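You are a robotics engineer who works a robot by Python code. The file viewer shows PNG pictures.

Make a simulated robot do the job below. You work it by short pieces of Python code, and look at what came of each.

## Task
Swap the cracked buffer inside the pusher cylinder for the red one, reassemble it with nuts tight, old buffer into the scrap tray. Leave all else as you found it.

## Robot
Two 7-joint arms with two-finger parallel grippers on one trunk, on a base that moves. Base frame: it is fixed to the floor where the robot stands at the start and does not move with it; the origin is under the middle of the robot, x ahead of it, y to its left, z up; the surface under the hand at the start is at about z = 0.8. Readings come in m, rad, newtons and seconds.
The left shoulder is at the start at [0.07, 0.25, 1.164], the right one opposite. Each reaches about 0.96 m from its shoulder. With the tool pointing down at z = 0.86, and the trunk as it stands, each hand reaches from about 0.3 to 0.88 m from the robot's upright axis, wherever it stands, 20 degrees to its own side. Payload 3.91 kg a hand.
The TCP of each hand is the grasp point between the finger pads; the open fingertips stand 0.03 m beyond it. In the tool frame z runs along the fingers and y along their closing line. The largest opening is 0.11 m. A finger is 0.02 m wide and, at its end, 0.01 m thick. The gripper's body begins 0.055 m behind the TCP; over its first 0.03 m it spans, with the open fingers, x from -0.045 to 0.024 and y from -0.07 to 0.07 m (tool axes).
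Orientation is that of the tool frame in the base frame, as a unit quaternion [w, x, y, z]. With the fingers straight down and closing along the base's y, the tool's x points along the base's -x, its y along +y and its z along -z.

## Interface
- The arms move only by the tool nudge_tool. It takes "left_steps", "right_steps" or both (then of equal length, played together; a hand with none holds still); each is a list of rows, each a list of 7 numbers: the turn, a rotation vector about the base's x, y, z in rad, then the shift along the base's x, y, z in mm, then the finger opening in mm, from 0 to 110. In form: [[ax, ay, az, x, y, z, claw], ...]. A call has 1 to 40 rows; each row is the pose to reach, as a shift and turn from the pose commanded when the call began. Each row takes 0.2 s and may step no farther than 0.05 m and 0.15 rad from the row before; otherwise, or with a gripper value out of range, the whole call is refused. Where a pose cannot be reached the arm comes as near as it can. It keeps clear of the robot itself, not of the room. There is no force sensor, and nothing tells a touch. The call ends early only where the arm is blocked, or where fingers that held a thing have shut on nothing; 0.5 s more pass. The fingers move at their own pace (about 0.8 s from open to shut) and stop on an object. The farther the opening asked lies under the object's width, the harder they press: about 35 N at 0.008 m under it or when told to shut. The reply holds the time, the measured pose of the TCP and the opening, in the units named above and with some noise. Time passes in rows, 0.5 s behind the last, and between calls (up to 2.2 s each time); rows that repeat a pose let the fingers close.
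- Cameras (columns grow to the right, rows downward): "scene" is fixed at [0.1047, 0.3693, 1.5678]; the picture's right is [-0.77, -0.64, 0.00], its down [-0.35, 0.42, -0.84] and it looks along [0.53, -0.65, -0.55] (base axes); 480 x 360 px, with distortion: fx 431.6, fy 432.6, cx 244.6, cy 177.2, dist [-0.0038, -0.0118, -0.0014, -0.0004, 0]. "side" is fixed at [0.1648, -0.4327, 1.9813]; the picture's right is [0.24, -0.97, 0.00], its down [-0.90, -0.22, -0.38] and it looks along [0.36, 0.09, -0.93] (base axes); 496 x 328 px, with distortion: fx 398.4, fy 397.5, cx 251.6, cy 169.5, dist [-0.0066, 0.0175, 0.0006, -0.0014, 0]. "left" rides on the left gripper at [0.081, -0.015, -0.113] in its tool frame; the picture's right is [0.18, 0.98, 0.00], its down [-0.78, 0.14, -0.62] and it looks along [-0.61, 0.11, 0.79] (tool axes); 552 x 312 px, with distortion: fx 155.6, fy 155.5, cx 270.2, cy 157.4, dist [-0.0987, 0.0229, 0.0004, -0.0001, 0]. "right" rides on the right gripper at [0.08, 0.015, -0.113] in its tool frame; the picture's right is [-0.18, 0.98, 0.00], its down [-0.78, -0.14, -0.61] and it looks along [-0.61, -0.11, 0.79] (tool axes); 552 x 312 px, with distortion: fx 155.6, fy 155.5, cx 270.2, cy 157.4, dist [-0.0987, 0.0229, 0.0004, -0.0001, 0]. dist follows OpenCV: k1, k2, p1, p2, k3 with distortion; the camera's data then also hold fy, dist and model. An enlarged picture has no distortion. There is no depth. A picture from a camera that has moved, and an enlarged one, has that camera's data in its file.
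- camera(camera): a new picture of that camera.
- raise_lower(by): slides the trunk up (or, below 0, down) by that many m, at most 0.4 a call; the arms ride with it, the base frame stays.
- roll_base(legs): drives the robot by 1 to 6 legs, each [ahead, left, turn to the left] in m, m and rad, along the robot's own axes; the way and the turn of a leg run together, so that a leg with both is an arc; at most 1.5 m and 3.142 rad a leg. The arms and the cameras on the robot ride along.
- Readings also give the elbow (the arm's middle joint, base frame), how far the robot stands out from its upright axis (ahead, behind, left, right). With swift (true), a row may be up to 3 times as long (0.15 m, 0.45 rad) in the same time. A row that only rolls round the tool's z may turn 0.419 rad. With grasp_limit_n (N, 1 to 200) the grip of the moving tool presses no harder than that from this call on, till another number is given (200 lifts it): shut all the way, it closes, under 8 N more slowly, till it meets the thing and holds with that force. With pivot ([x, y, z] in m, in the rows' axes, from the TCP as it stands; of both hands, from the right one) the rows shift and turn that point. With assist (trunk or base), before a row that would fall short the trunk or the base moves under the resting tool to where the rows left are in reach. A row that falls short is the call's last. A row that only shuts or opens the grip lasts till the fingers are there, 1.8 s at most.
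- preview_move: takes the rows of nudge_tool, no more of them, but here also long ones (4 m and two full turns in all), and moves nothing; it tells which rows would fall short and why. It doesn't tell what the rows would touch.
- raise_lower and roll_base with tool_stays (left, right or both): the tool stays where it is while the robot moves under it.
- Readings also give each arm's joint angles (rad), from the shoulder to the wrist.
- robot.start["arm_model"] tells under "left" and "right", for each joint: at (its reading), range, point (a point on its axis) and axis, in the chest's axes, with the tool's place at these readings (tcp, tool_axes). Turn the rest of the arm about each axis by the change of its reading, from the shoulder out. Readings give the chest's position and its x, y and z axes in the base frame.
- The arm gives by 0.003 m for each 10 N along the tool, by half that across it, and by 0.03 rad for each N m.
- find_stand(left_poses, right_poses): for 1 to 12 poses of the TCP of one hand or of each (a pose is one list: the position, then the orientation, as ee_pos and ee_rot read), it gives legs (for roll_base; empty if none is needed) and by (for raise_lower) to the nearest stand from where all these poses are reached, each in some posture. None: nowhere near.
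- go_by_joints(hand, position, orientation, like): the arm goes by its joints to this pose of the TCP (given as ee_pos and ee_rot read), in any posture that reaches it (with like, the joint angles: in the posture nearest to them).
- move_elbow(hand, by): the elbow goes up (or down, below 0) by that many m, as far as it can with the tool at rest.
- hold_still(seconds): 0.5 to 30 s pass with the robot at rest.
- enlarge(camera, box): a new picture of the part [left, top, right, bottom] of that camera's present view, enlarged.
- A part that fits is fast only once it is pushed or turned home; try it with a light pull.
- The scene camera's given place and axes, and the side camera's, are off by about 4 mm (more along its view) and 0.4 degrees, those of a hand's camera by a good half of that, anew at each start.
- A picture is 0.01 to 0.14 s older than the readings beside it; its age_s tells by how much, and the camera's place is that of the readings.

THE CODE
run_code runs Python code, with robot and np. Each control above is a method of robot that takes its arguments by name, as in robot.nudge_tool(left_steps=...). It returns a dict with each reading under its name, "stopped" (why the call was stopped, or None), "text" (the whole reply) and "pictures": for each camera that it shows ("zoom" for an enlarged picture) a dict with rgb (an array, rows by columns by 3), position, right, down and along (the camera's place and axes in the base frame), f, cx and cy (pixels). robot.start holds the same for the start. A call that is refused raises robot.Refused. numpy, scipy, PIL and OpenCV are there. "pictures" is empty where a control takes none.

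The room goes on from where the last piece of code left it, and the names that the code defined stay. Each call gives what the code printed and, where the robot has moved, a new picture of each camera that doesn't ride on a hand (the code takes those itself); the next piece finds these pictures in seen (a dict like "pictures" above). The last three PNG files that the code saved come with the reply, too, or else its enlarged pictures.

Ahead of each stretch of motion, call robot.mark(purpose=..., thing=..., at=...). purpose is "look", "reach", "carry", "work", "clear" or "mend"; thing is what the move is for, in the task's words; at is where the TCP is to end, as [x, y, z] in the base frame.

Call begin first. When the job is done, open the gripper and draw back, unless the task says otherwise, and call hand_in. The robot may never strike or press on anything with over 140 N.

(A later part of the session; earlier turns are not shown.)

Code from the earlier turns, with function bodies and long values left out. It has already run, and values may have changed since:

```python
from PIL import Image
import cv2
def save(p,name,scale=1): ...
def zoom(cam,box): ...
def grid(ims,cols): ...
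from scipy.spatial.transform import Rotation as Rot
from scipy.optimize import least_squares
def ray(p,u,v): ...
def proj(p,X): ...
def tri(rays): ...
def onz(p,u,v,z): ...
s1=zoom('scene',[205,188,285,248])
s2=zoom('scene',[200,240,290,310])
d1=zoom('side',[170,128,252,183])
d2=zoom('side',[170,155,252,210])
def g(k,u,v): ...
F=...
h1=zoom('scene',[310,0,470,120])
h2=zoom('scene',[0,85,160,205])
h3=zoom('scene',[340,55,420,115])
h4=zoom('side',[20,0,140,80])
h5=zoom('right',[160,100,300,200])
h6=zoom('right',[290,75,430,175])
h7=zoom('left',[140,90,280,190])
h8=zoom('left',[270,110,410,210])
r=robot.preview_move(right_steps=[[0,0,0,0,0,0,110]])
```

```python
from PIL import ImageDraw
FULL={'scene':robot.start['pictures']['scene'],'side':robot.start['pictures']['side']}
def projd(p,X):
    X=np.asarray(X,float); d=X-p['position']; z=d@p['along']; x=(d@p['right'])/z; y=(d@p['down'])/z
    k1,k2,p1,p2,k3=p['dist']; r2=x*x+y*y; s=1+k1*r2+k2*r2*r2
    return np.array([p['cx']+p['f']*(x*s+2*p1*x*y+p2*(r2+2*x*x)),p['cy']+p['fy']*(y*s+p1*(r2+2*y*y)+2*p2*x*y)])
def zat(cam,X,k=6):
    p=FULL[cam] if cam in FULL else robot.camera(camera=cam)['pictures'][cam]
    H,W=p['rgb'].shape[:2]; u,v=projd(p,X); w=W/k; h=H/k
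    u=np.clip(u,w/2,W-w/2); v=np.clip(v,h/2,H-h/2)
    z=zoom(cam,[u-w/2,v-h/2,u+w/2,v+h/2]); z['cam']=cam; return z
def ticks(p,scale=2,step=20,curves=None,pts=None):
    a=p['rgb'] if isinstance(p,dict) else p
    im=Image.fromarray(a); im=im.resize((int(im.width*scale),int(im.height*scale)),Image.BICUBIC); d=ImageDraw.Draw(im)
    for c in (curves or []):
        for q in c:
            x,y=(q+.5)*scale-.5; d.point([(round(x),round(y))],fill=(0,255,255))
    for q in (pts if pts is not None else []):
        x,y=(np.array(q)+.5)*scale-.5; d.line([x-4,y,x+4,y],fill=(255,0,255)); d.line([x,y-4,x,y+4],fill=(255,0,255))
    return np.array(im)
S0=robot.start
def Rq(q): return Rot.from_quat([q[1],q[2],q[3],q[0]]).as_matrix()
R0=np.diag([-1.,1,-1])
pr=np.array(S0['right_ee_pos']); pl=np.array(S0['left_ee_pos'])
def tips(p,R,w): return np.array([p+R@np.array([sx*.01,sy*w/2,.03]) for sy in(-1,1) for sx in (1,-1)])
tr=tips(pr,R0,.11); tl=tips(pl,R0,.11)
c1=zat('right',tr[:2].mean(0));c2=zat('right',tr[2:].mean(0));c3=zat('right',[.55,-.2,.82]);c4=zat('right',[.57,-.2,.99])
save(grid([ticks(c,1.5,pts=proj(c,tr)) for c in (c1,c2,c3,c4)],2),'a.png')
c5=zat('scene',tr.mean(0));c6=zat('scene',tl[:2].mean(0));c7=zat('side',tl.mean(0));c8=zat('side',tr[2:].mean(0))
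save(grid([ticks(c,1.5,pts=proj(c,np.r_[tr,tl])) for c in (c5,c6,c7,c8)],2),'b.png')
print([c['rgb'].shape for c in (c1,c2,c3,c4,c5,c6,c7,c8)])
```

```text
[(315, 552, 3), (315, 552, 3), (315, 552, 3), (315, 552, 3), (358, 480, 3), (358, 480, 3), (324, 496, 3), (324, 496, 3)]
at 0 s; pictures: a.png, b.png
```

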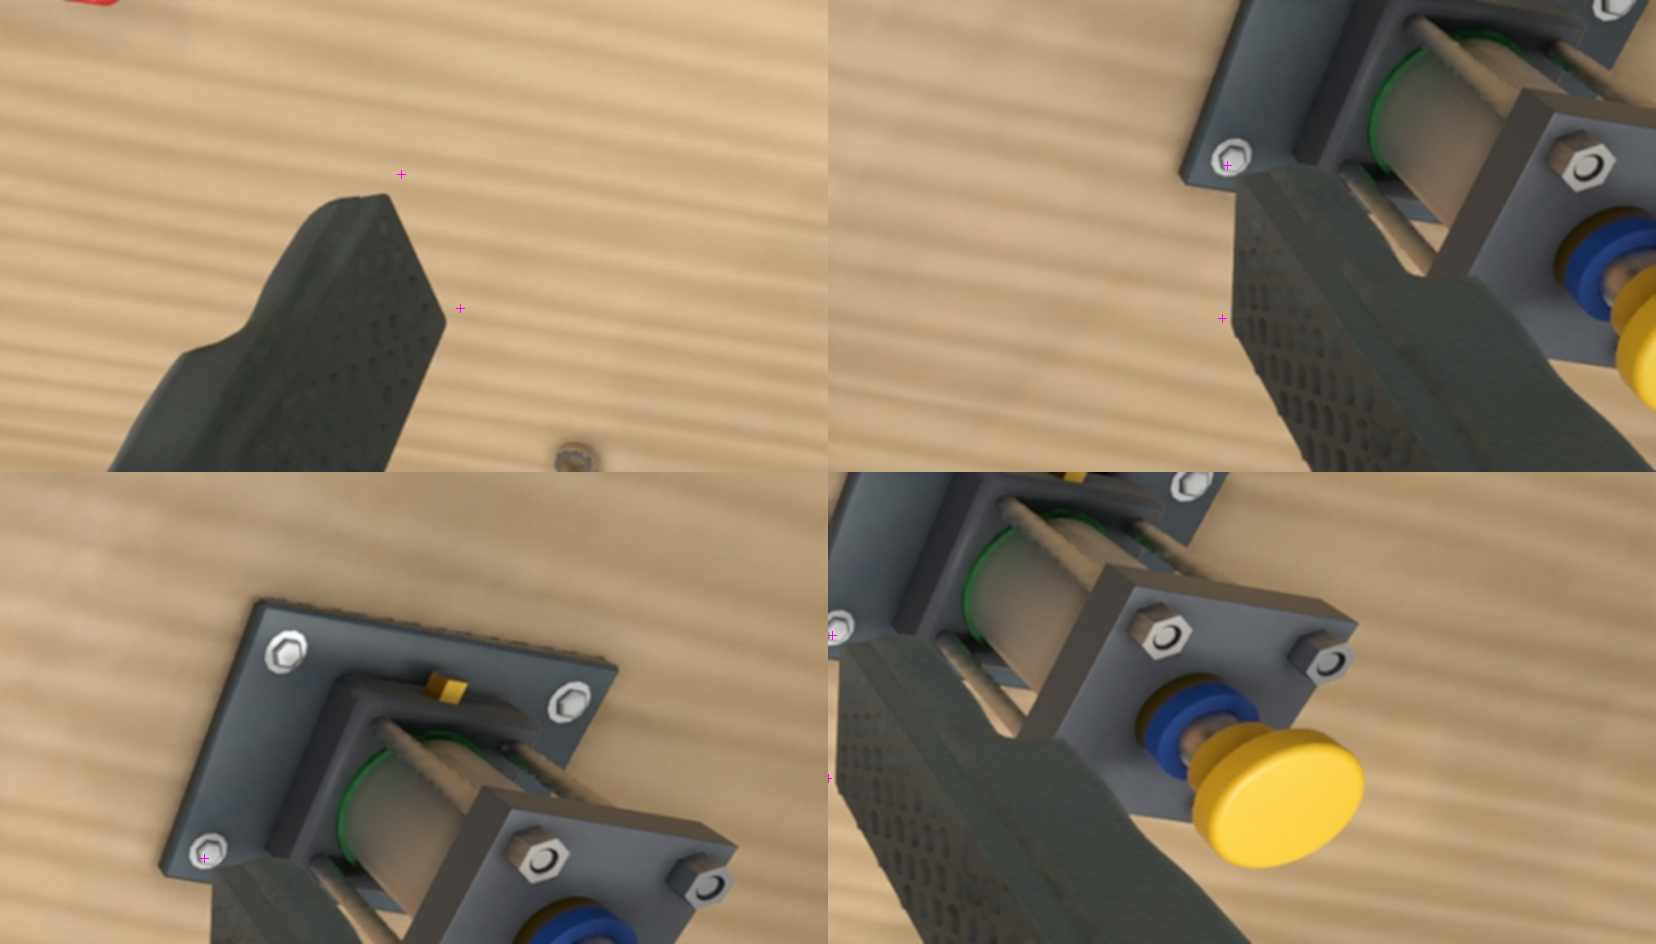

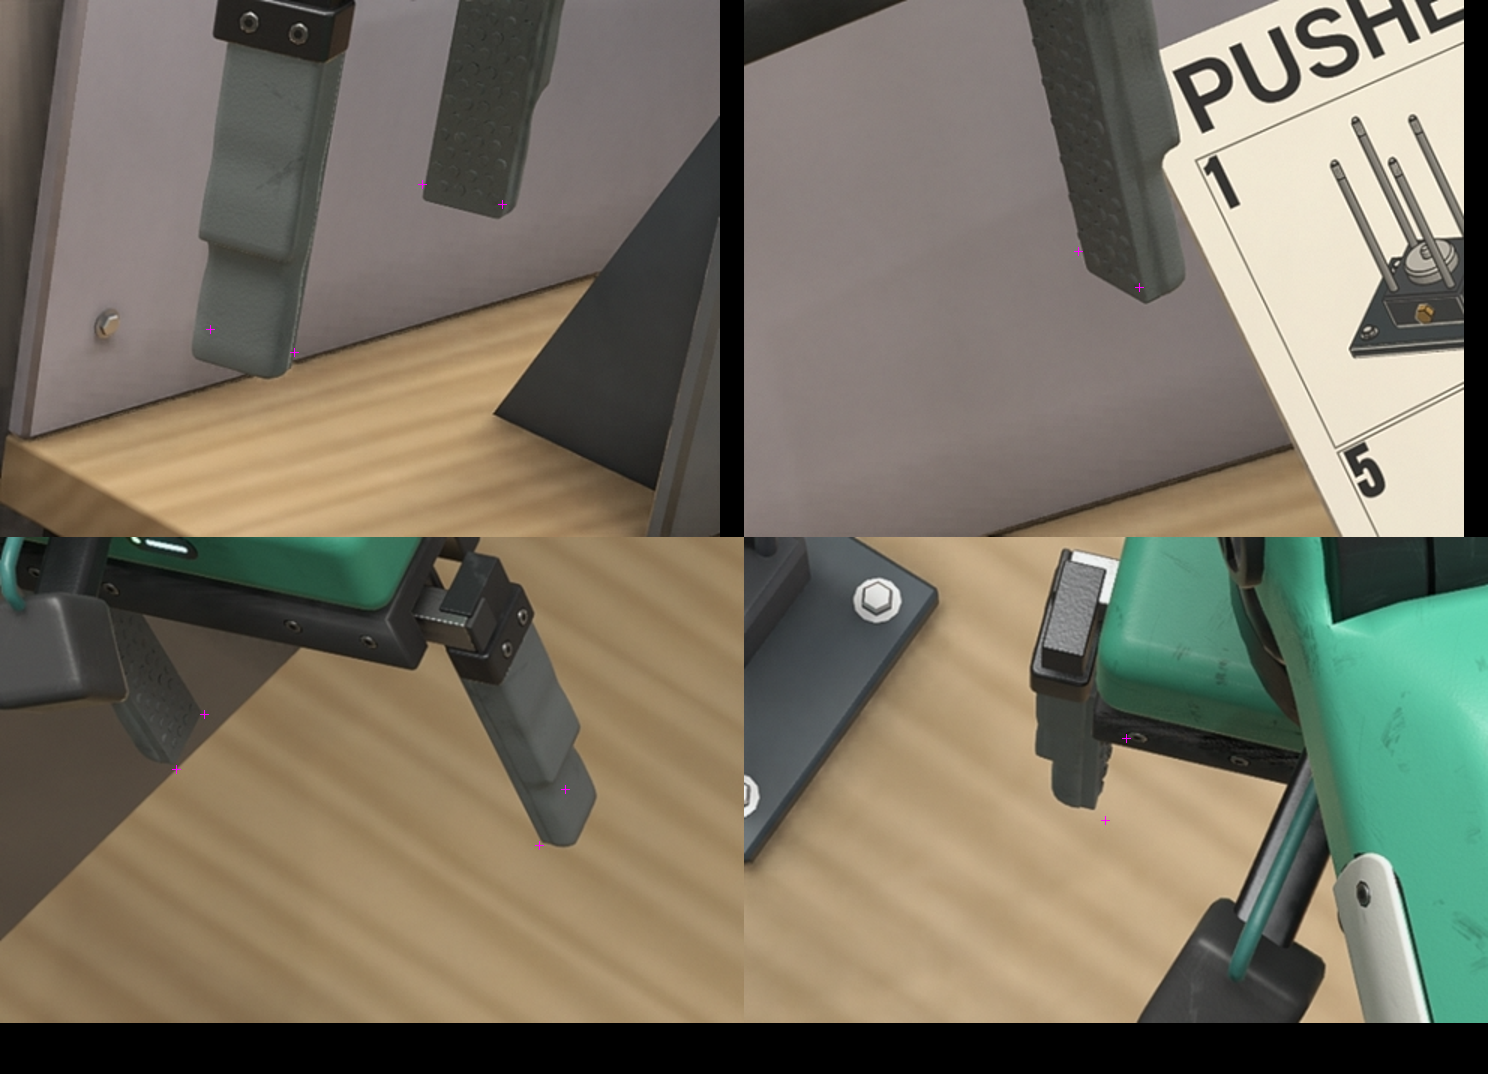

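```python
def px(u,v,scale,ox=0,oy=0): return np.array([(u-ox+.5)/scale-.5,(v-oy+.5)/scale-.5])
for p,c in ((s1,'scene'),(s2,'scene'),(d1,'side'),(d2,'side')): p['cam']=c
P0=dict(cx=(.58,.02),cy=(-.198,.02),yaw=(-.344,.05),zn=(.9795,.02),zc=(.968,.02),zb=(.8125,.02),zk=(1.03,.02),ba=(.0435,.005),bb=(.064,.005),ns=(.029,.003),cs=(.04,.002),rx=(.693,.02),ry=(-.2175,.02),rz=(.809,.02),fx=(.0095,.0007),fy=(.001,.0007),fz=(.03,.0005))
for c,(st,sr) in dict(scene=(.004,.006),side=(.004,.006),right=(.0023,.004),left=(.0023,.004)).items():
    for i in range(3): P0[f'{c}t{i}']=(0,st*(1.5 if i==2 else 1)); P0[f'{c}r{i}']=(0,sr)
def cor(p,P=None):
    P=P or PAR; c=p['cam']; M=np.array([p['right'],p['down'],p['along']]).T
    U,_,Vt=np.linalg.svd(M); M=U@Vt
    M2=M@Rot.from_rotvec([P[f'{c}r{i}'] for i in range(3)]).as_matrix()
    q=dict(p); q['position']=p['position']+M@np.array([P[f'{c}t{i}'] for i in range(3)])
    if 'key' in p and f"{p['key']}c0" in P: q['position']=q['position']+np.array([P[f"{p['key']}c{i}"] for i in range(3)])
    q['right'],q['down'],q['along']=M2.T; return q
SG=dict(FL=(-1,1),FR=(-1,-1),BL=(1,1),BR=(1,-1))
def loc(a,b,z,P=None):
    P=P or PAR; c,s=np.cos(P['yaw']),np.sin(P['yaw']); return np.array([P['cx']+c*a-s*b,P['cy']+s*a+c*b,z])
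POSE={'r0':(pr,R0,.11),'l0':(pl,R0,.11)}
def addpose(k,sg=.0008):
    for i in range(3): P0[f'{k}p{i}']=(0,sg); P0[f'{k}c{i}']=(0,sg)
addpose('r0');addpose('l0')
def feat(n,P):
    if n[:3]=='nut': a,b=SG[n[3:]]; return loc(a*P['ns'],b*P['ns'],P['zn'],P)
    if n[:3]=='cap': a,b=SG[n[3:]]; return loc(a*P['cs'],b*P['cs'],P['zc'],P)
    if n[:4]=='bolt': a,b=SG[n[4:]]; return loc(a*P['ba'],b*P['bb'],P['zb'],P)
    if n=='knob': return loc(0,0,P['zk'],P)
    if n=='red': return np.array([P['rx'],P['ry'],P['rz']])
    if n[0]=='tip':
        _,k,sx,sy=n; p,R,w=POSE[k]; return p+np.array([P[f'{k}p{i}'] for i in range(3)])+R@np.array([sx*P['fx'],sy*(w/2+P['fy']),P['fz']])
OBS=[]
for k,v in F.items():
    if k[:5]=='plate' or k=='nutL': continue
    for j,u,vv in v: OBS.append(([s1,s2,d1,d2][j],k,px(u,vv,1.4,(j%2)*496*1.4,(j//2)*358*1.4),2 if k=='knob' else 1))
OBS+=[(s1,'nutBL',px(165,230,1.4),1),(d1,'nutBR',px(421,669,1.4,0,501.2),1),(s2,'boltBL',px(785,229,1.4,694.4),1),(s1,'capBL',px(111,258,1.4),1)]
for c in (c1,c2,c3,c4): c['key']='r0'
OBS+=[(c1,('tip','r0',1,-1),px(388,194,1.5),1.5),(c1,('tip','r0',-1,-1),px(447,322,1.5),1.5),(c2,('tip','r0',1,1),px(1237,176,1.5,828),1.5),(c2,('tip','r0',-1,1),px(1231,328,1.5,828),1.5),
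(c3,'boltFR',px(289,653,1.5,0,472.5),1),(c3,'boltFL',px(573,704,1.5,0,472.5),1),(c3,'boltBR',px(210,852,1.5,0,472.5),1),(c3,'nutFR',px(543,860,1.5,0,472.5),1),(c3,'nutFL',px(709,886,1.5,0,472.5),1),(c3,'capFL',px(738,845,1.5,0,472.5),1),(c3,'capFR',px(510,809,1.5,0,472.5),1),(c4,'knob',px(1288,803,1.5,828,472.5),3),
(c5,('tip','r0',1,-1),px(500,219,1.5),1.5),(c5,('tip','r0',-1,-1),px(422,199,1.5),1.5),(c6,('tip','l0',1,-1),px(1146,303,1.5,744),1.5),(c6,('tip','l0',-1,-1),px(1087,267,1.5,744),1.5),
(c7,('tip','l0',1,-1),px(175,766,1.5,0,537),2),(c7,('tip','l0',-1,-1),px(202,714,1.5,0,537),2),(c7,('tip','l0',1,1),px(541,841,1.5,0,537),50),(c8,('tip','r0',1,1),px(1096,809,1.5,744,537),2)]
OBS=[o for o in OBS if o[0] is not c7]+[(c7,('tip','l0',1,1),px(175,766,1.5,0,537),2),(c7,('tip','l0',-1,1),px(202,714,1.5,0,537),2),(c7,('tip','l0',1,-1),px(541,841,1.5,0,537),2)]
def BA(verbose=True):
    global PAR
    ks=list(P0); m=np.array([P0[k][0] for k in ks]); s=np.array([P0[k][1] for k in ks])
    def res(x):
        P=dict(zip(ks,m+s*x)); cc={}
        out=[x]
        for p,n,uv,sg in OBS:
            if id(p) not in cc: cc[id(p)]=cor(p,P)
            out.append((proj(cc[id(p)],feat(n,P))-uv)/sg)
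        return np.concatenate(out)
    so=least_squares(res,np.zeros(len(ks)),loss='soft_l1',f_scale=2); PAR=dict(zip(ks,m+s*so.x)); sd=np.sqrt(np.diag(np.linalg.inv(so.jac.T@so.jac)))*s
    if verbose:
        print(' '.join(f'{k}={PAR[k]*1000:.1f}±{e*1000:.1f}' for k,e in zip(ks,sd)))
        rr=so.fun[len(ks):].reshape(-1,2); print('rms',np.sqrt((rr**2).mean()),[(o[0]['cam'],o[1],r.round(1)) for o,r in zip(OBS,rr) if np.abs(r).max()>2])
BA()
```

```text
cx=579.5±0.9 cy=-200.6±0.7 yaw=-339.5±2.5 zn=981.8±1.2 zc=970.0±1.2 zb=815.0±1.7 zk=1033.3±1.3 ba=43.5±0.2 bb=63.9±0.2 ns=29.0±0.1 cs=39.5±0.2 rx=693.1±1.3 ry=-220.1±1.0 rz=811.5±2.2 fx=9.7±0.1 fy=0.9±0.4 fz=30.0±0.5 scenet0=0.7±2.1 scener0=5.3±2.6 scenet1=1.0±2.2 scener1=-1.0±2.2 scenet2=-1.1±1.8 scener2=-0.1±1.3 sidet0=-0.9±1.8 sider0=-0.9±1.8 sidet1=0.7±1.8 sider1=2.9±1.8 sidet2=-5.3±2.4 sider2=-1.4±1.8 rightt0=0.6±1.1 rightr0=-5.1±1.8 rightt1=-1.8±1.1 rightr1=-2.1±1.9 rightt2=1.2±1.4 rightr2=4.2±1.7 leftt0=-0.0±2.3 leftr0=-0.0±4.0 leftt1=-0.0±2.3 leftr1=0.0±4.0 leftt2=-0.0±3.4 leftr2=0.0±4.0 r0p0=0.4±0.7 r0c0=-0.1±0.8 r0p1=-0.1±0.7 r0c1=0.1±0.8 r0p2=0.5±0.7 r0c2=-0.2±0.8 l0p0=-0.2±0.7 l0c0=-0.0±0.8 l0p1=-0.0±0.8 l0c1=0.0±0.8 l0p2=-0.4±0.7 l0c2=0.0±0.8
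rms 0.5591980547474341 [('side', 'capFR', array([-1.2,  2.8]))]
at 0 s; pictures: none, as the robot has not moved
```

```python
def circ(c,r,n=90,R=None):
    t=np.linspace(0,2*np.pi,n,endpoint=False); d=np.stack([r*np.cos(t),r*np.sin(t),0*t],1)
    return np.array(c)+(d if R is None else d@R.T)
def poly(ps,n=25,close=True):
    ps=list(ps); return np.concatenate([np.linspace(a,b,n) for a,b in zip(ps,ps[1:]+(ps[:1] if close else []))])
def sq(a,b,z): return poly([loc(-a,b,z),loc(-a,-b,z),loc(a,-b,z),loc(a,b,z)])
def over(p,cur,scale=2,pts=None):
    q=cor(p); return ticks(p,scale,curves=[proj(q,c) for c in cur],pts=None if pts is None else proj(q,np.array(pts)))
red=feat('red',PAR)
M=[circ(loc(0,0,z),r) for z,r in [(1.032,.022),(1.022,.022),(1.007,.014),(.986,.016),(.976,.016),(.970,.016),(.84,.028),(.84,.03)]]+[sq(.04,.04,.97),sq(.04,.04,.95),sq(.04,.04,.836),sq(.04,.04,.81),sq(.058,.079,.81),sq(.058,.079,.80),circ(red,.02),circ(red-[0,0,.012],.02),circ(red,.0055,30)]
save(grid([over(p,M,1.8) for p in (s1,s2,d1,d2)],2),'a.png')
# ortho map
xs=np.arange(1.05,0.15,-.001); ys=np.arange(.35,-.95,-.001)
X,Y=np.meshgrid(xs,ys,indexing='ij'); Pts=np.stack([X,Y,0*X+.8],-1).reshape(-1,3)
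outs=[]
for c in ('scene','side'):
    p=dict(FULL[c]);p['cam']=c; uv=projd(cor(p),Pts).astype(np.float32)
    im=Image.fromarray(cv2.remap(p['rgb'],uv[0].reshape(X.shape),uv[1].reshape(X.shape),cv2.INTER_CUBIC)); d=ImageDraw.Draw(im)
    for x in np.arange(.2,1.05,.1): d.line([0,(1.05-x)*1000,1300,(1.05-x)*1000],fill=(0,0,255)); d.text((2,(1.05-x)*1000),f'{x:.1f}',fill=(255,255,255))
    for y in np.arange(-.9,.35,.1): d.line([(.35-y)*1000,0,(.35-y)*1000,900],fill=(0,0,255)); d.text(((.35-y)*1000,2),f'{y:.1f}',fill=(255,255,255))
    outs.append(np.array(im))
save(outs[0],'b.png');save(outs[1],'c.png')
```

```text
at 0 s; pictures: a.png, b.png, c.png
```

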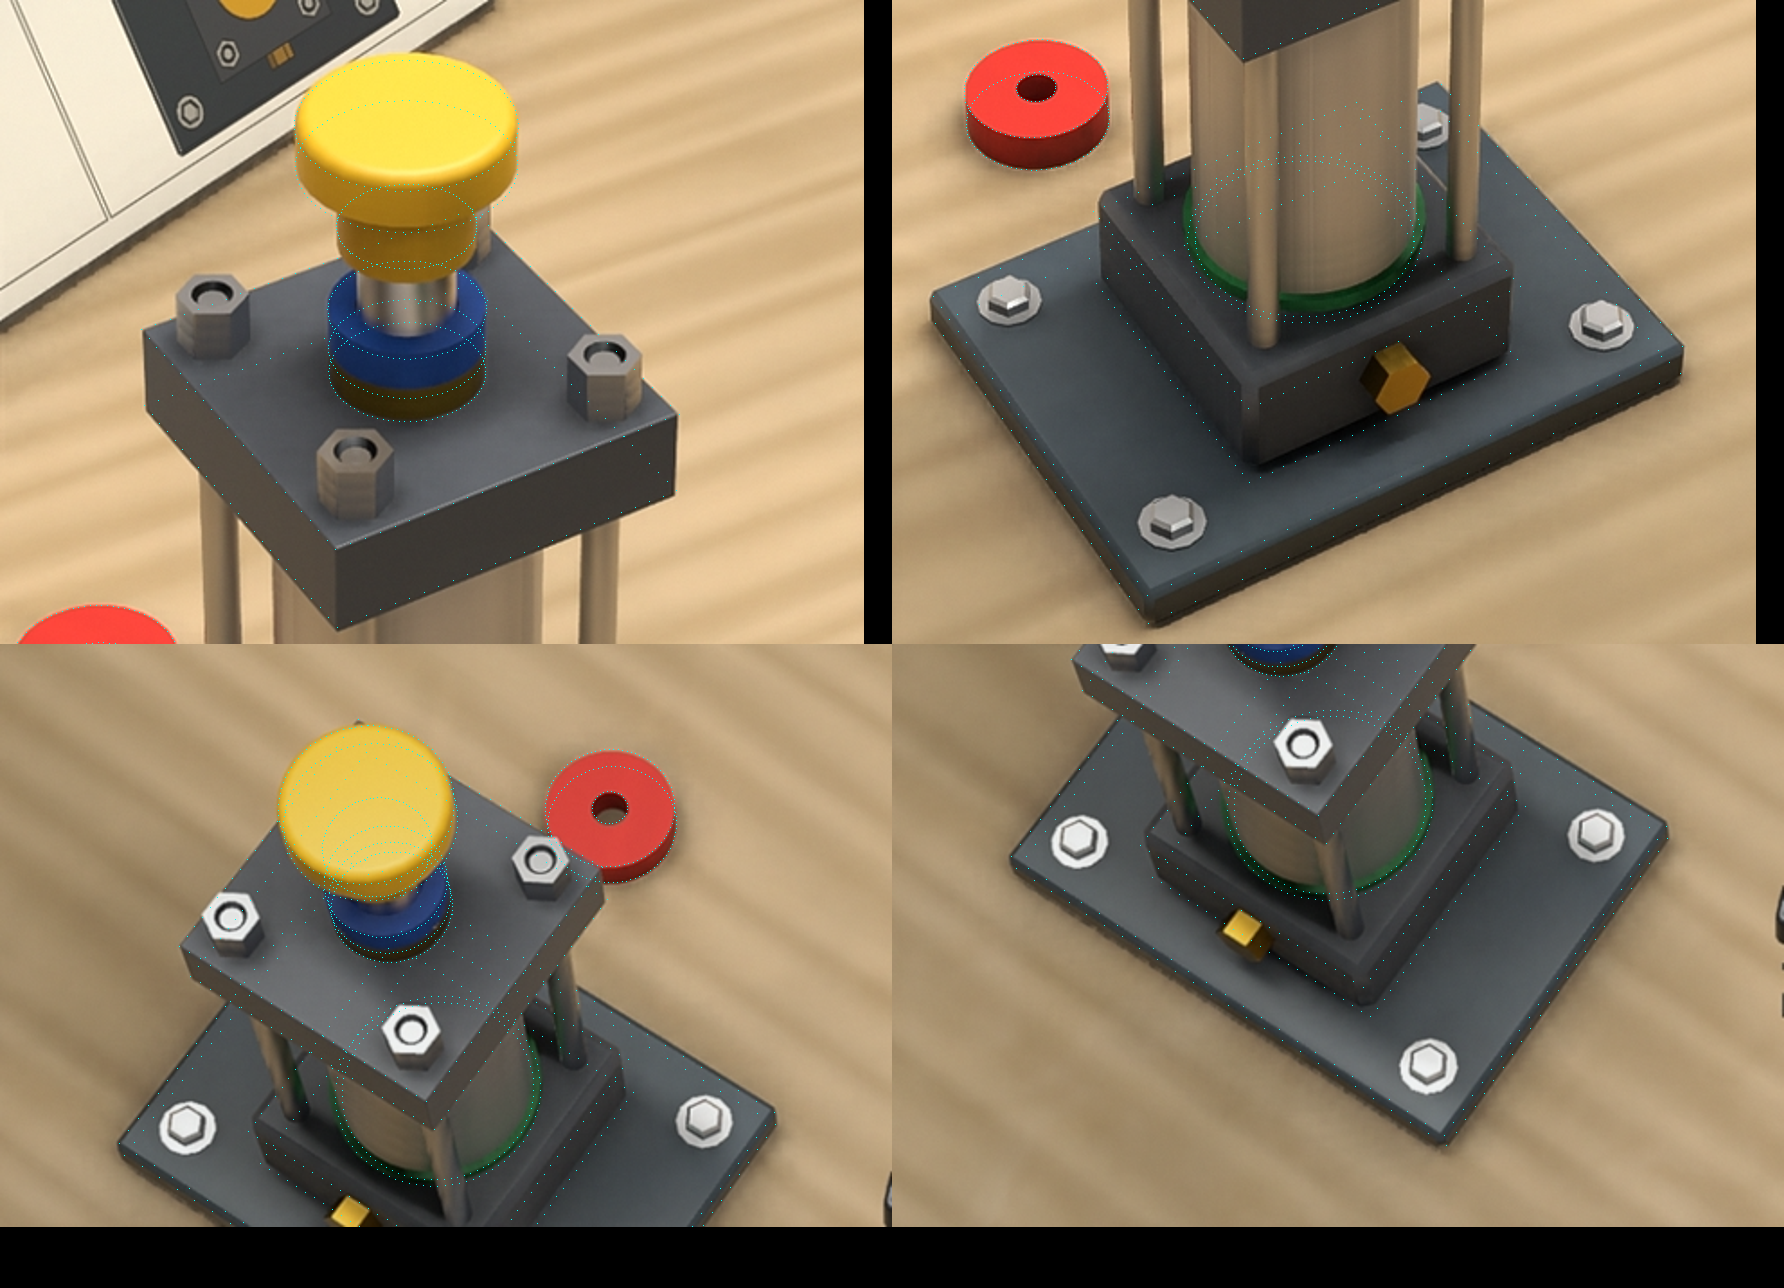

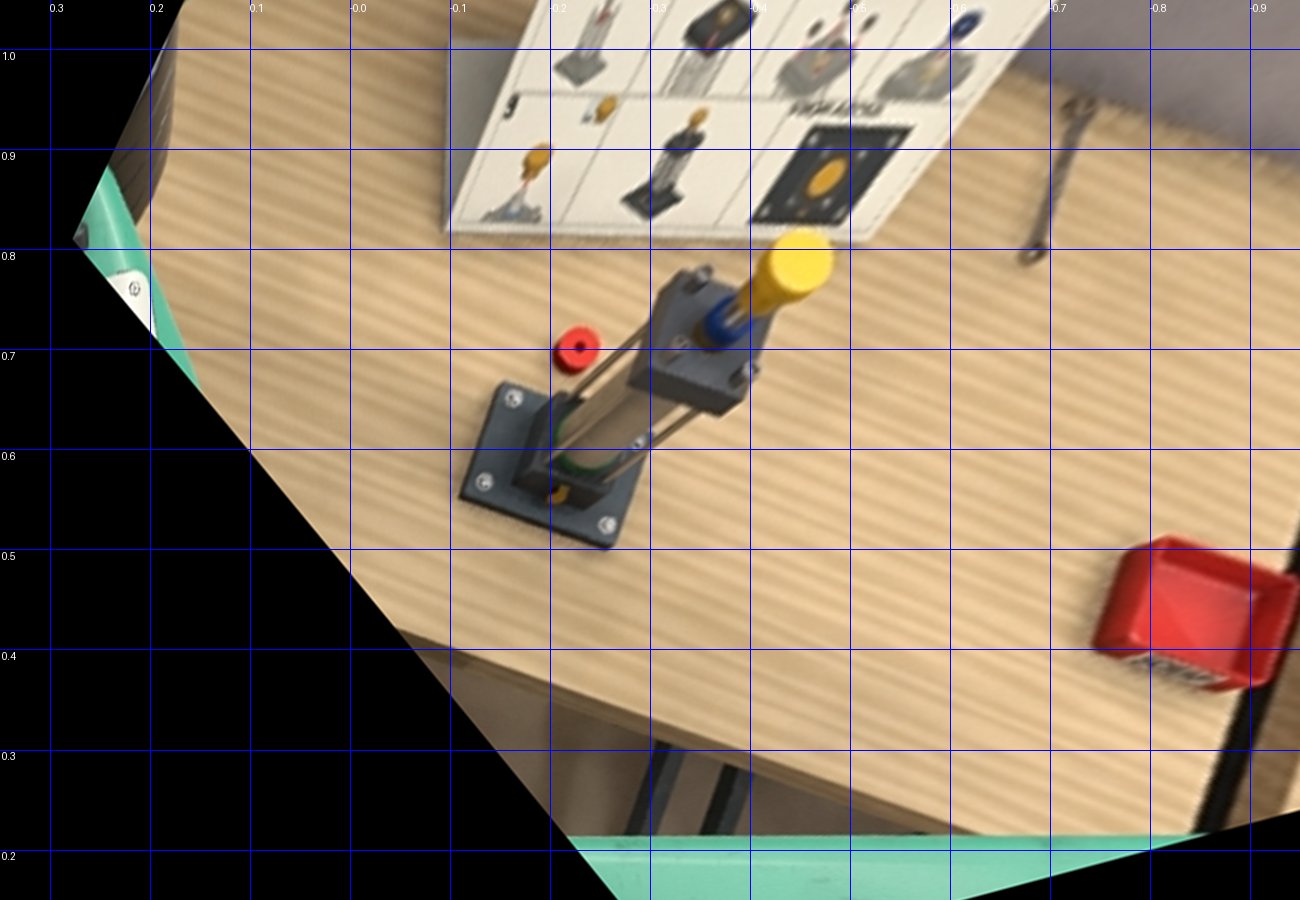

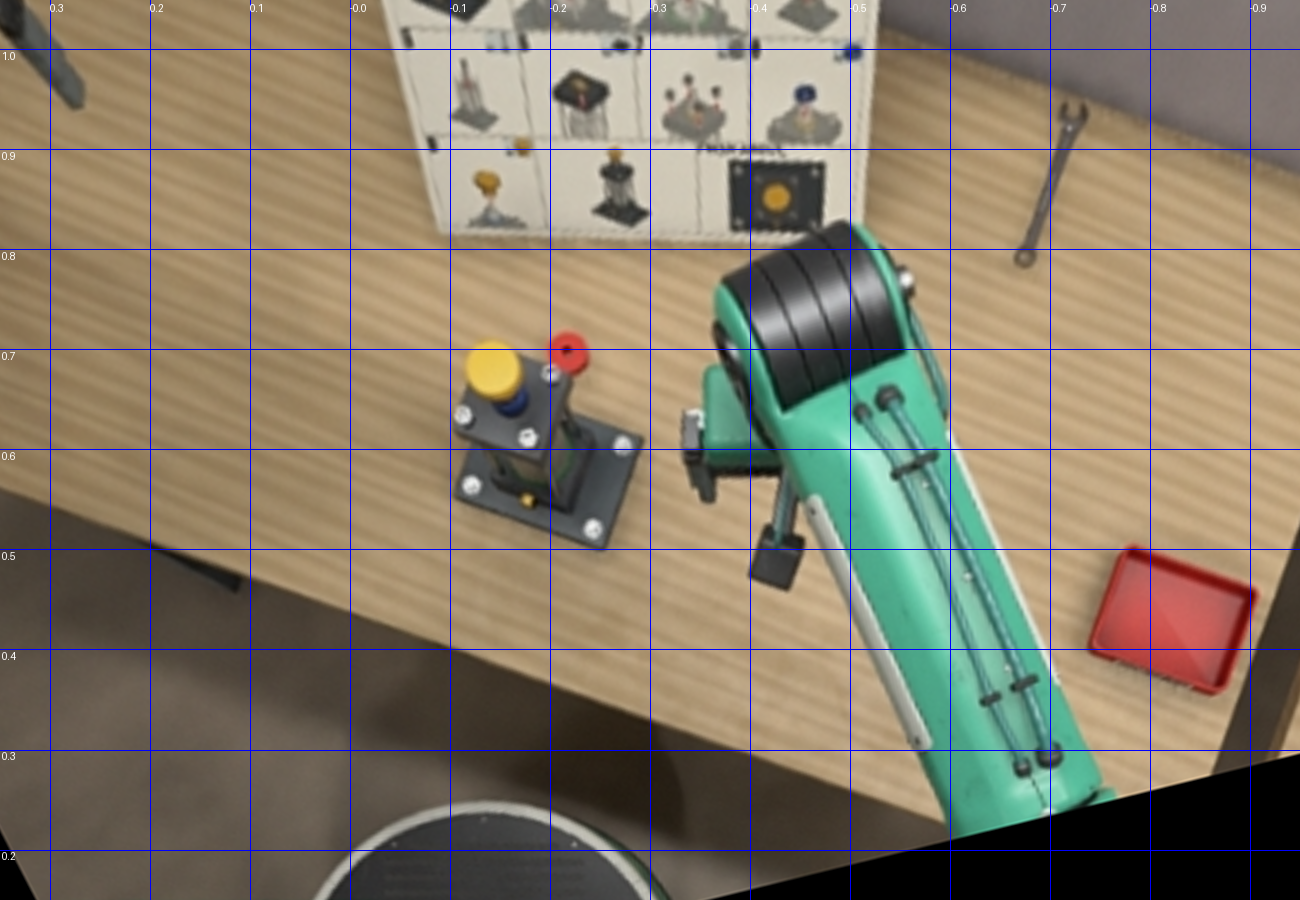

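```python
AM=S0['arm_model']; CH=np.array(S0['chest position']); CA=np.array(S0['chest axes']).T
def fk(h,q,ch=None,ca=None):
    ch=CH if ch is None else np.array(ch); ca=CA if ca is None else np.array(ca).T
    m=AM[h]; Rm=np.eye(3); t=np.zeros(3); pts=[]
    for i in range(7):
        a=np.array(m['axis'][i]); a=a/np.linalg.norm(a); p=np.array(m['point'][i]); pts.append(Rm@p+t)
        Ri=Rot.from_rotvec(a*(q[i]-m['at'][i])).as_matrix(); t=Rm@(p-Ri@p)+t; Rm=Rm@Ri
    return ch+ca@(Rm@np.array(m['tcp'])+t), ca@Rm@np.array(m['tool_axes']).T, [ch+ca@p for p in pts]
def ori(yaw,tilt=90):
    # yaw deg; tilt = angle of the fingers below horizontal, pointing along yaw, camera on top when tilt<90 needs flip
    return Rot.from_euler('z',yaw,degrees=True).as_matrix()@Rot.from_euler('y',-(90-tilt),degrees=True).as_matrix()@R0
print(ori(0,30))
def ik(h,p,R,q0,ez=None):
    rg=np.array(AM[h]['range'])
    def f(q):
        a,b,pts=fk(h,q); return np.r_[(a-p)*10,Rot.from_matrix(b@R.T).as_rotvec()*2,(q-q0)*.01,0 if ez is None else (pts[3][2]-ez)*.5]
    s=least_squares(f,np.clip(q0,rg[:,0]+.01,rg[:,1]-.01),bounds=(rg[:,0],rg[:,1])); return s.x,np.abs(s.fun[:6]).max(),fk(h,s.x)[2][3]
qr=np.array(S0['right_joint angles'])
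C=loc(0,0,0)[:2]
for nm,p,R in [('knob',[*C,1.05],ori(0)),('nut',[*C,1.0],ori(0)),('high',[*C,1.18],ori(0)),('table',[.5,-.42,.832],ori(0)),('table2',[.45,-.2,.96],ori(0))]:
    print(nm,*ik('right',np.array(p),R,qr))
```

```text
[[-0.5    0.     0.866]
 [ 0.     1.     0.   ]
 [-0.866  0.    -0.5  ]]
knob [-0.8839  2.5656  0.8139  1.7768  2.0963 -1.1779  0.8734] 5.456083081667451e-05 [ 0.3442 -0.4544  1.3723]
nut [-0.969   2.5656  0.8016  1.7937  2.0165 -1.1061  0.914 ] 5.582539969600786e-05 [ 0.3609 -0.4545  1.3481]
high [-0.7422  2.5656  0.9182  1.6542  2.2328 -1.4275  0.799 ] 6.342550944338221e-05 [ 0.3116 -0.4533  1.4106]
table [-0.989   2.1987  0.3413  1.8886  1.7231 -0.785   0.6712] 6.35120636859751e-05 [ 0.2812 -0.5685  1.2815]
table2 [-0.813   2.5656  0.5982  2.2074  1.8833 -0.8555  1.1997] 9.106009951577777e-05 [ 0.3295 -0.4572  1.388 ]
at 0 s; pictures: none, as the robot has not moved
```

```python
def slant(yaw,tilt): return ori(yaw,tilt)@np.diag([-1.,-1,1])
for nm,p,R in [('nut',[*C,1.0],ori(0)),('b115',[*C,.856],slant(115.5,30)),('b25',[*C,.856],slant(25.5,30)),('red',[.693,-.22,.806],slant(95,30)),('tray',[.42,-.81,.81],slant(25,45)),('tray60',[.42,-.81,.81],slant(60,45))]:
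    p=np.array(p)-(R[:,2]*.024 if nm!='nut' else 0)
    for ez in (1.25,1.15,1.05,.98):
        print(nm,*ik('right',p,R,np.array([-.5,1.5,0,1.8,2,-1.2,1.]),ez))
def samp(img,uv): 
    uv=np.asarray(uv,np.float32).reshape(-1,1,2); return cv2.remap(img.astype(np.float32),uv[...,0],uv[...,1],cv2.INTER_LINEAR).reshape(len(uv),-1)
def hexv(c,a,af=.013): return [np.array(c)+af/np.sqrt(3)*np.array([np.cos(a+np.pi/6+k*np.pi/3),np.sin(a+np.pi/6+k*np.pi/3),0]) for k in range(6)]
def ortho(p,c,half=.012,n=240):
    t=np.linspace(half,-half,n); X,Y=np.meshgrid(c[0]+t,c[1]+t,indexing='ij'); uv=proj(cor(p),np.stack([X,Y,0*X+c[2]],-1)).astype(np.float32)
    return cv2.remap(p['rgb'],uv[...,0],uv[...,1],cv2.INTER_CUBIC)
def hexfit(ps,c):
    best=[]
    for a in np.radians(np.arange(0,60,1.)):
        sc=0
        for p in ps:
            q=cor(p); i=samp(p['rgb'],proj(q,poly(hexv(c,a,.0122),12))); o=samp(p['rgb'],proj(q,poly(hexv(c,a,.0138),12))); sc+=np.abs(i-o).mean()
        best.append(sc)
    return int(np.argmax(best))
HEX={}
for n,ps in dict(FL=[s1,d1],FR=[s1,d1],BL=[s1],BR=[d1]).items():
    HEX[n]=hexfit(ps,feat('nut'+n,PAR)); print(n,HEX[n],[hexfit([p],feat('nut'+n,PAR)) for p in ps])
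save(grid([ortho(p,feat('nut'+n,PAR)) for p in (s1,d1) for n in SG],4),'a.png',1.3)
```

```text
nut [-1.1519  2.4564  1.0712  1.7938  1.8452 -1.2909  0.9886] 0.0002204180898862651 [ 0.367  -0.4883  1.2869]
nut [-1.1519  2.4561  1.0713  1.794   1.845  -1.2907  0.9886] 0.0007635856092724769 [ 0.3669 -0.4884  1.2869]
nut [-1.1519  2.4557  1.0714  1.7943  1.8449 -1.2905  0.9886] 0.0013072699028846002 [ 0.3668 -0.4885  1.2869]
nut [-1.1519  2.4555  1.0714  1.7945  1.8448 -1.2903  0.9886] 0.0016881587764183692 [ 0.3668 -0.4886  1.2868]
b115 [ 1.5615  0.7526 -2.1253  1.3157  2.8623 -1.2484  1.12  ] 0.0029706415353033555 [ 0.3735 -0.5097  1.1519]
b115 [ 1.5151  0.7709 -2.0415  1.3145  2.8013 -1.2618  1.1598] 0.00011732521929208595 [ 0.3684 -0.5146  1.1395]
b115 [ 1.1255  0.8097 -1.3783  1.3145  2.3734 -1.4194  1.4195] 7.422781482380347e-05 [ 0.3335 -0.5248  1.0437]
b115 [ 0.8768  0.7308 -0.9347  1.3145  2.1063 -1.5844  1.55  ] 6.600363014796293e-05 [ 0.3148 -0.5036  0.977 ]
b25 [ 0.0271  0.3196 -0.1048  2.1597  0.5192 -1.0808  3.002 ] 0.009785833183380242 [ 0.1002 -0.3723  0.7855]
b25 [ 0.0269  0.3178 -0.1043  2.1601  0.5176 -1.0818  3.002 ] 0.007671719340470977 [ 0.1001 -0.3716  0.7853]
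b25 [ 0.0268  0.316  -0.1037  2.1604  0.5161 -1.0829  3.002 ] 0.005585231245785082 [ 0.1001 -0.371   0.7851]
b25 [ 0.0267  0.3148 -0.1034  2.1606  0.515  -1.0836  3.002 ] 0.004140759257122249 [ 0.1001 -0.3705  0.7849]
red [ 1.3389  0.6573 -1.8946  0.9441  2.8623 -1.1756  1.2228] 0.004881763743290667 [ 0.388  -0.478   1.0836]
red [ 1.3372  0.6568 -1.8924  0.9422  2.8623 -1.1773  1.2222] 0.0018533443151033837 [ 0.388  -0.4779  1.0831]
red [ 1.1764  0.6741 -1.5293  0.9411  2.5569 -1.2357  1.355 ] 0.00011404962581673672 [ 0.3704 -0.4827  1.0411]
red [ 0.9407  0.6114 -0.9732  0.9411  2.1113 -1.391   1.5081] 7.600857032996622e-05 [ 0.349  -0.4647  0.9757]
tray [-1.1519  1.4669  0.5726  1.0203  2.7996 -0.9278  1.4552] 0.0014539292988152708 [ 0.0487 -0.6477  1.1374]
tray [-1.1519  1.465   0.5753  1.0222  2.7956 -0.9267  1.4574] 0.00013970822647202397 [ 0.0481 -0.6476  1.1371]
tray [-0.5566  1.2325  0.4804  1.0224  2.1777 -1.0969  1.7171] 3.7588212300458314e-05 [ 0.0195 -0.6291  1.0505]
tray [-0.2961  1.0575  0.6286  1.0225  1.7662 -1.2999  1.8094] 5.201123679380524e-05 [ 0.0312 -0.6029  0.9824]
tray60 [ 0.9673  1.2356 -1.6945  0.2569  2.8623 -1.6738  0.9295] 0.015576879567710256 [ 0.1924 -0.6199  1.0779]
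tray60 [ 0.895   1.1101  0.164   0.0349  1.0676 -1.8149  0.9082] 0.007318762546120183 [ 0.2189 -0.6084  1.0712]
tray60 [ 0.7837  1.1358 -0.2825  0.1417  1.6287 -1.8032  0.9674] 0.006092619251852893 [ 0.2062 -0.6091  1.0558]
tray60 [ 0.7077  1.089   0.3271  0.2165  1.0944 -1.8572  0.9944] 0.011520628623546969 [ 0.2012 -0.6061  1.041 ]
FL 9 [13, 10]
FR 10 [9, 10]
BL 14 [14]
BR 11 [11]
at 0 s; pictures: a.png
```

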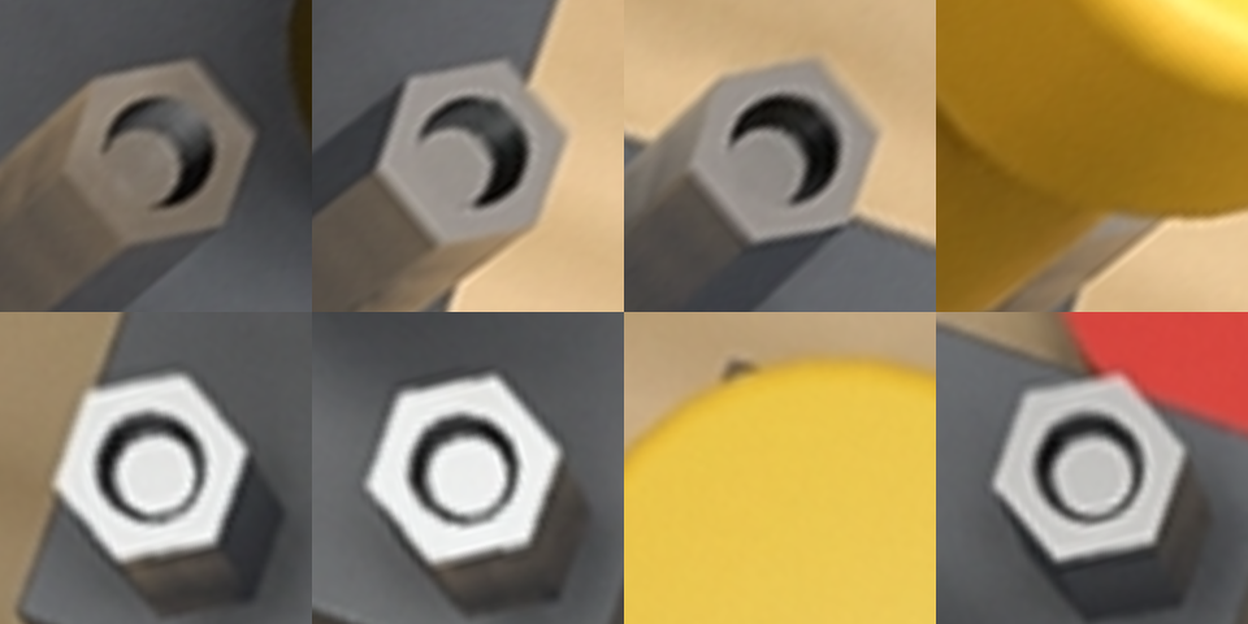

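```python
qB=np.array([1.8,.7,-1.8,1.7,1.7,-1.5,1.0])
for nm,p,R in [('pre',[*C,1.11],ori(-19.5)),('nut',[*C,1.0],ori(0)),('high',[*C,1.18],ori(0)),('table',[.5,-.42,.832],ori(0)),('table',[.45,-.6,.832],ori(0)),('table2',[.45,-.2,.96],ori(0)),('tray',[.41,-.81,.83],slant(25,45))]:
    for ez in (1.3,1.2,1.1): print(nm,*ik('right',np.array(p),R,qB,ez))
for ez in (1.36,1.3,1.2):
    qt=ik('right',np.array([*C,1.11]),ori(-19.5),qB,ez)[0]
    print(qt)
    for t in np.linspace(0,1,7):
        a,b,pts=fk('right',qr+(qt-qr)*t); print('  ',a,b[:,2],pts[3])
print(robot.preview_move(right_steps=[[0,0,-.34,159,245,-140,70],[0,0,-.34,159,245,-200,70],[0,0,-.34,196,263,-248,70],[0,0,-.34,141,283,-248,70]])['text'])
```

```text
pre [ 2.0279  0.7125 -1.8418  1.7343  1.9132 -1.5537  1.3123] 1.561587013315715e-05 [ 0.3553 -0.4956  1.2996]
pre [ 1.6732  0.7203 -1.3581  1.7344  1.6962 -1.8335  1.3793] 2.251735746305883e-05 [ 0.3815 -0.4978  1.2015]
pre [ 1.4748  0.6646 -1.0804  1.7349  1.5638 -2.0071  1.3903] 0.0014507541533276813 [ 0.3952 -0.4815  1.1434]
nut [ 2.0266  0.6685 -2.1229  1.7937  1.8743 -1.2565  0.9779] 2.020347305374555e-05 [ 0.366  -0.4832  1.2986]
nut [ 1.693   0.7544 -1.6684  1.7938  1.6546 -1.5378  1.0337] 5.475975683855422e-06 [ 0.3731 -0.5081  1.2005]
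nut [ 1.3457  0.7193 -1.2048  1.7939  1.45   -1.8166  1.0286] 2.4354792497183197e-05 [ 0.3769 -0.4982  1.1023]
high [ 2.0118  0.6978 -1.6536  1.6543  1.9259 -1.7421  0.9733] 1.52479511113466e-05 [ 0.3595 -0.4904  1.3   ]
high [ 1.6885  0.6603 -1.1943  1.6544  1.7131 -2.0071  1.0436] 0.00033417697629197206 [ 0.3942 -0.4793  1.211 ]
high [ 1.6856  0.6606 -1.1907  1.6556  1.7114 -2.0071  1.0439] 0.0037671151539274486 [ 0.3943 -0.4794  1.2101]
table [ 2.0232  1.0818 -2.5656  1.8884  1.6017 -0.951   0.6912] 0.0005286624667877327 [ 0.255  -0.5967  1.2365]
table [ 1.8471  1.1717 -2.3123  1.8886  1.5204 -1.0766  0.6897] 3.8301652440195164e-05 [ 0.2363 -0.6115  1.1983]
table [ 1.11    1.2518 -1.4035  1.8887  1.3481 -1.359   0.6486] 5.646523567620685e-05 [ 0.2006 -0.6223  1.1041]
table [ 2.1432  1.4874 -2.5656  1.7054  1.5594 -1.1457  0.1976] 0.002358853359121227 [ 0.1162 -0.6464  1.1751]
table [ 2.144   1.4889 -2.5656  1.7062  1.5583 -1.1459  0.1976] 0.000502774019734975 [ 0.1157 -0.6465  1.1748]
table [ 0.07    1.444  -0.3233  1.7063  1.4074 -1.3402  0.1795] 0.0006259737953956401 [ 0.0929 -0.6447  1.1098]
table2 [ 2.0798  0.7808 -2.2176  2.2074  1.7119 -1.1496  1.2799] 3.281016241047988e-05 [ 0.3338 -0.5189  1.2987]
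table2 [ 1.7189  0.8936 -1.7885  2.2075  1.5851 -1.4339  1.3029] 3.073040004350252e-05 [ 0.3336 -0.5482  1.2002]
table2 [ 1.313   0.8891 -1.3188  2.2076  1.47   -1.7064  1.2911] 2.8852158794982244e-05 [ 0.3295 -0.5471  1.1019]
tray [ 1.6627  1.6544 -2.2915  1.0582  2.8623 -0.892   1.4392] 0.0038162012431209457 [ 0.0529 -0.6485  1.1504]
tray [ 1.6814  1.6545 -2.3089  1.0562  2.8623 -0.8938  1.4383] 0.0013507107346643124 [ 0.0529 -0.6485  1.1498]
tray [ 2.0497  1.702  -2.5656  1.0566  2.7079 -0.9162  1.5157] 0.0010148706072365954 [ 0.0409 -0.6467  1.1312]
[ 2.2275  0.6442 -2.125   1.7343  2.0631 -1.3867  1.238 ]
   [ 0.4166 -0.4432  1.2522] [ 0.0024  0.0004 -1.    ] [ 0.0808 -0.5875  1.3785]
   [ 0.4076 -0.5043  1.1915] [ 0.0768  0.2685 -0.9603] [ 0.0427 -0.6314  1.2801]
   [ 0.4403 -0.4859  1.1204] [ 0.0824  0.4924 -0.8665] [ 0.0743 -0.6486  1.1863]
   [ 0.495  -0.4026  1.0798] [-0.001   0.601  -0.7993] [ 0.1581 -0.6384  1.1378]
   [ 0.5371 -0.2954  1.0741] [-0.1064  0.5505 -0.8281] [ 0.2565 -0.603   1.1569]
   [ 0.5586 -0.2151  1.0838] [-0.1239  0.3369 -0.9334] [ 0.3269 -0.5469  1.2394]
   [ 0.5795 -0.2006  1.11  ] [ 0. -0. -1.] [ 0.3378 -0.4753  1.3584]
[ 2.0279  0.7125 -1.8418  1.7343  1.9132 -1.5537  1.3123]
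   [ 0.4166 -0.4432  1.2522] [ 0.0024  0.0004 -1.    ] [ 0.0808 -0.5875  1.3785]
   [ 0.406  -0.5067  1.1978] [ 0.0674  0.2228 -0.9726] [ 0.0447 -0.6297  1.2859]
   [ 0.432  -0.5015  1.1295] [ 0.0762  0.4158 -0.9063] [ 0.0693 -0.6481  1.1948]
   [ 0.4835 -0.4359  1.0843] [ 0.0142  0.5191 -0.8546] [ 0.1429 -0.6416  1.1388]
   [ 0.5315 -0.3389  1.0738] [-0.0723  0.4873 -0.8703] [ 0.2373 -0.6117  1.1392]
   [ 0.5605 -0.2491  1.0853] [-0.0967  0.3057 -0.9472] [ 0.3179 -0.5615  1.1983]
   [ 0.5795 -0.2006  1.11  ] [ 0. -0. -1.] [ 0.3553 -0.4956  1.2996]
[ 1.6732  0.7203 -1.3581  1.7344  1.6962 -1.8335  1.3793]
   [ 0.4166 -0.4432  1.2522] [ 0.0024  0.0004 -1.    ] [ 0.0808 -0.5875  1.3785]
   [ 0.4051 -0.5078  1.204 ] [ 0.0478  0.1671 -0.9848] [ 0.0512 -0.6291  1.2891]
   [ 0.4235 -0.5159  1.1396] [ 0.0489  0.317  -0.9472] [ 0.0713 -0.6478  1.1986]
   [ 0.4683 -0.4705  1.0896] [ 0.0021  0.4038 -0.9149] [ 0.1348 -0.6425  1.132 ]
   [ 0.5199 -0.3872  1.0711] [-0.0624  0.3871 -0.92  ] [ 0.2239 -0.6139  1.1078]
   [ 0.5589 -0.2895  1.0818] [-0.0827  0.2479 -0.9653] [ 0.3142 -0.5645  1.1329]
   [ 0.5795 -0.2006  1.11  ] [ 0.  0. -1.] [ 0.3815 -0.4978  1.2015]
every row is in reach
at 0 s; pictures: scene, side
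```

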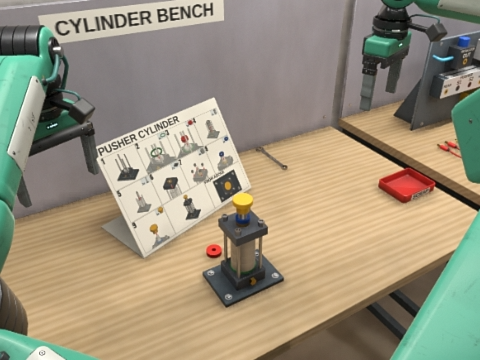

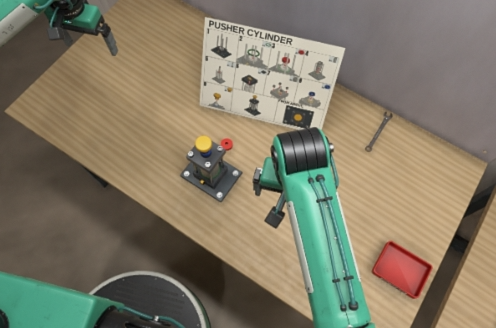

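```python
def quat(R): q=Rot.from_matrix(R).as_quat(); return [float(q[3]),float(q[0]),float(q[1]),float(q[2])]
def psi_of(R): return np.degrees(np.arctan2(-R[0,1],R[1,1]))
LOG=[]
def rep(r,quiet=False):
    global LAST; LAST=r; p=np.array(r['right_ee_pos']); R=Rq(r['right_ee_rot'])
    LOG.append((r['t'],CMD['p'].copy(),CMD['R'].copy(),p,R,r['right_gripper_width'],np.array(r['right_joint angles']),r.get('chest position'),r.get('chest axes'),r.get('robot x, y, heading')))
    if not quiet or r['stopped']: print(f"t={r['t']} stop={r['stopped']} p={p} err_mm={((p-CMD['p'])*1000).round(1)} rot_mrad={(Rot.from_matrix(R@CMD['R'].T).as_rotvec()*1000).round(0)} w={r['right_gripper_width']} q={r['right_joint angles']} chest={r.get('chest position')}")
pt=np.array([*C,1.14]); Rt=ori(-19.5)
qt=ik('right',pt,Rt,qB,1.28)[0]
robot.mark(purpose='reach',thing='yellow knob of the pusher cylinder',at=[float(C[0]),float(C[1]),1.047])
r=robot.go_by_joints(hand='right',position=pt.tolist(),orientation=quat(Rt),like=qt.tolist())
CMD=dict(p=pt,R=Rt,w=110.)
rep(r); print(r['text']); print(r['pictures'].keys())
def snap(key,items):
    POSE[key]=(np.array(LAST['right_ee_pos']),Rq(LAST['right_ee_rot']),LAST['right_gripper_width'])
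    out=[]
    for it in items:
        z=zat(*it)
        if it[0]=='right': z['key']=key
        out.append(z)
    return out
A1=snap('r1',[('right',loc(0,0,.985),4),('right',loc(0,0,.82),5),('scene',pt-[0,0,.03],4),('side',loc(0,0,1.0),4)])
fe=[feat(n+k,PAR) for n in('nut','cap','bolt') for k in SG]+list(tips(*POSE['r1']))
save(grid([over(p,[],1.5,pts=fe) for p in A1],2),'a.png')
```

```text
t=5.3 stop=None p=[ 0.5805 -0.2011  1.1386] err_mm=[ 1.  -0.5 -1.4] rot_mrad=[ 2. -0.  1.] w=0.11 q=[1.918, 0.724, -1.604, 1.721, 1.854, -1.721, 1.354] chest=[0.0057, -0.0013, 1.1629]
t: 5.3
left_ee_pos: [0.706, 0.1111, 1.203]
left_ee_rot: [-0.001, 0.0, 1.0, 0.001]
left_gripper_width: 0.11
left_joint angles: [1.829, 0.293, -1.377, 1.056, -1.482, 1.922, -2.339]
left_elbow: [0.4438, 0.3451, 1.2663]
right_ee_pos: [0.5805, -0.2011, 1.1386]
right_ee_rot: [0.0, 0.169, 0.986, 0.001]
right_gripper_width: 0.11
right_joint angles: [1.918, 0.724, -1.604, 1.721, 1.854, -1.721, 1.354]
right_elbow: [0.364, -0.4978, 1.2684]
trunk travel left (down, up): [-0.599, 0.341]
robot x, y, heading: [0.0001, 0.0014, 0.003]
stands out: [0.762, 0.29, 0.427, 0.574]
chest position: [0.0057, -0.0013, 1.1629]
chest axes: [[1.0, 0.0, -0.0046], [0.0, 1.0, 0.0006], [0.0046, -0.0006, 1.0]]
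dict_keys([])
at 5 s; pictures: scene, side, a.png
```

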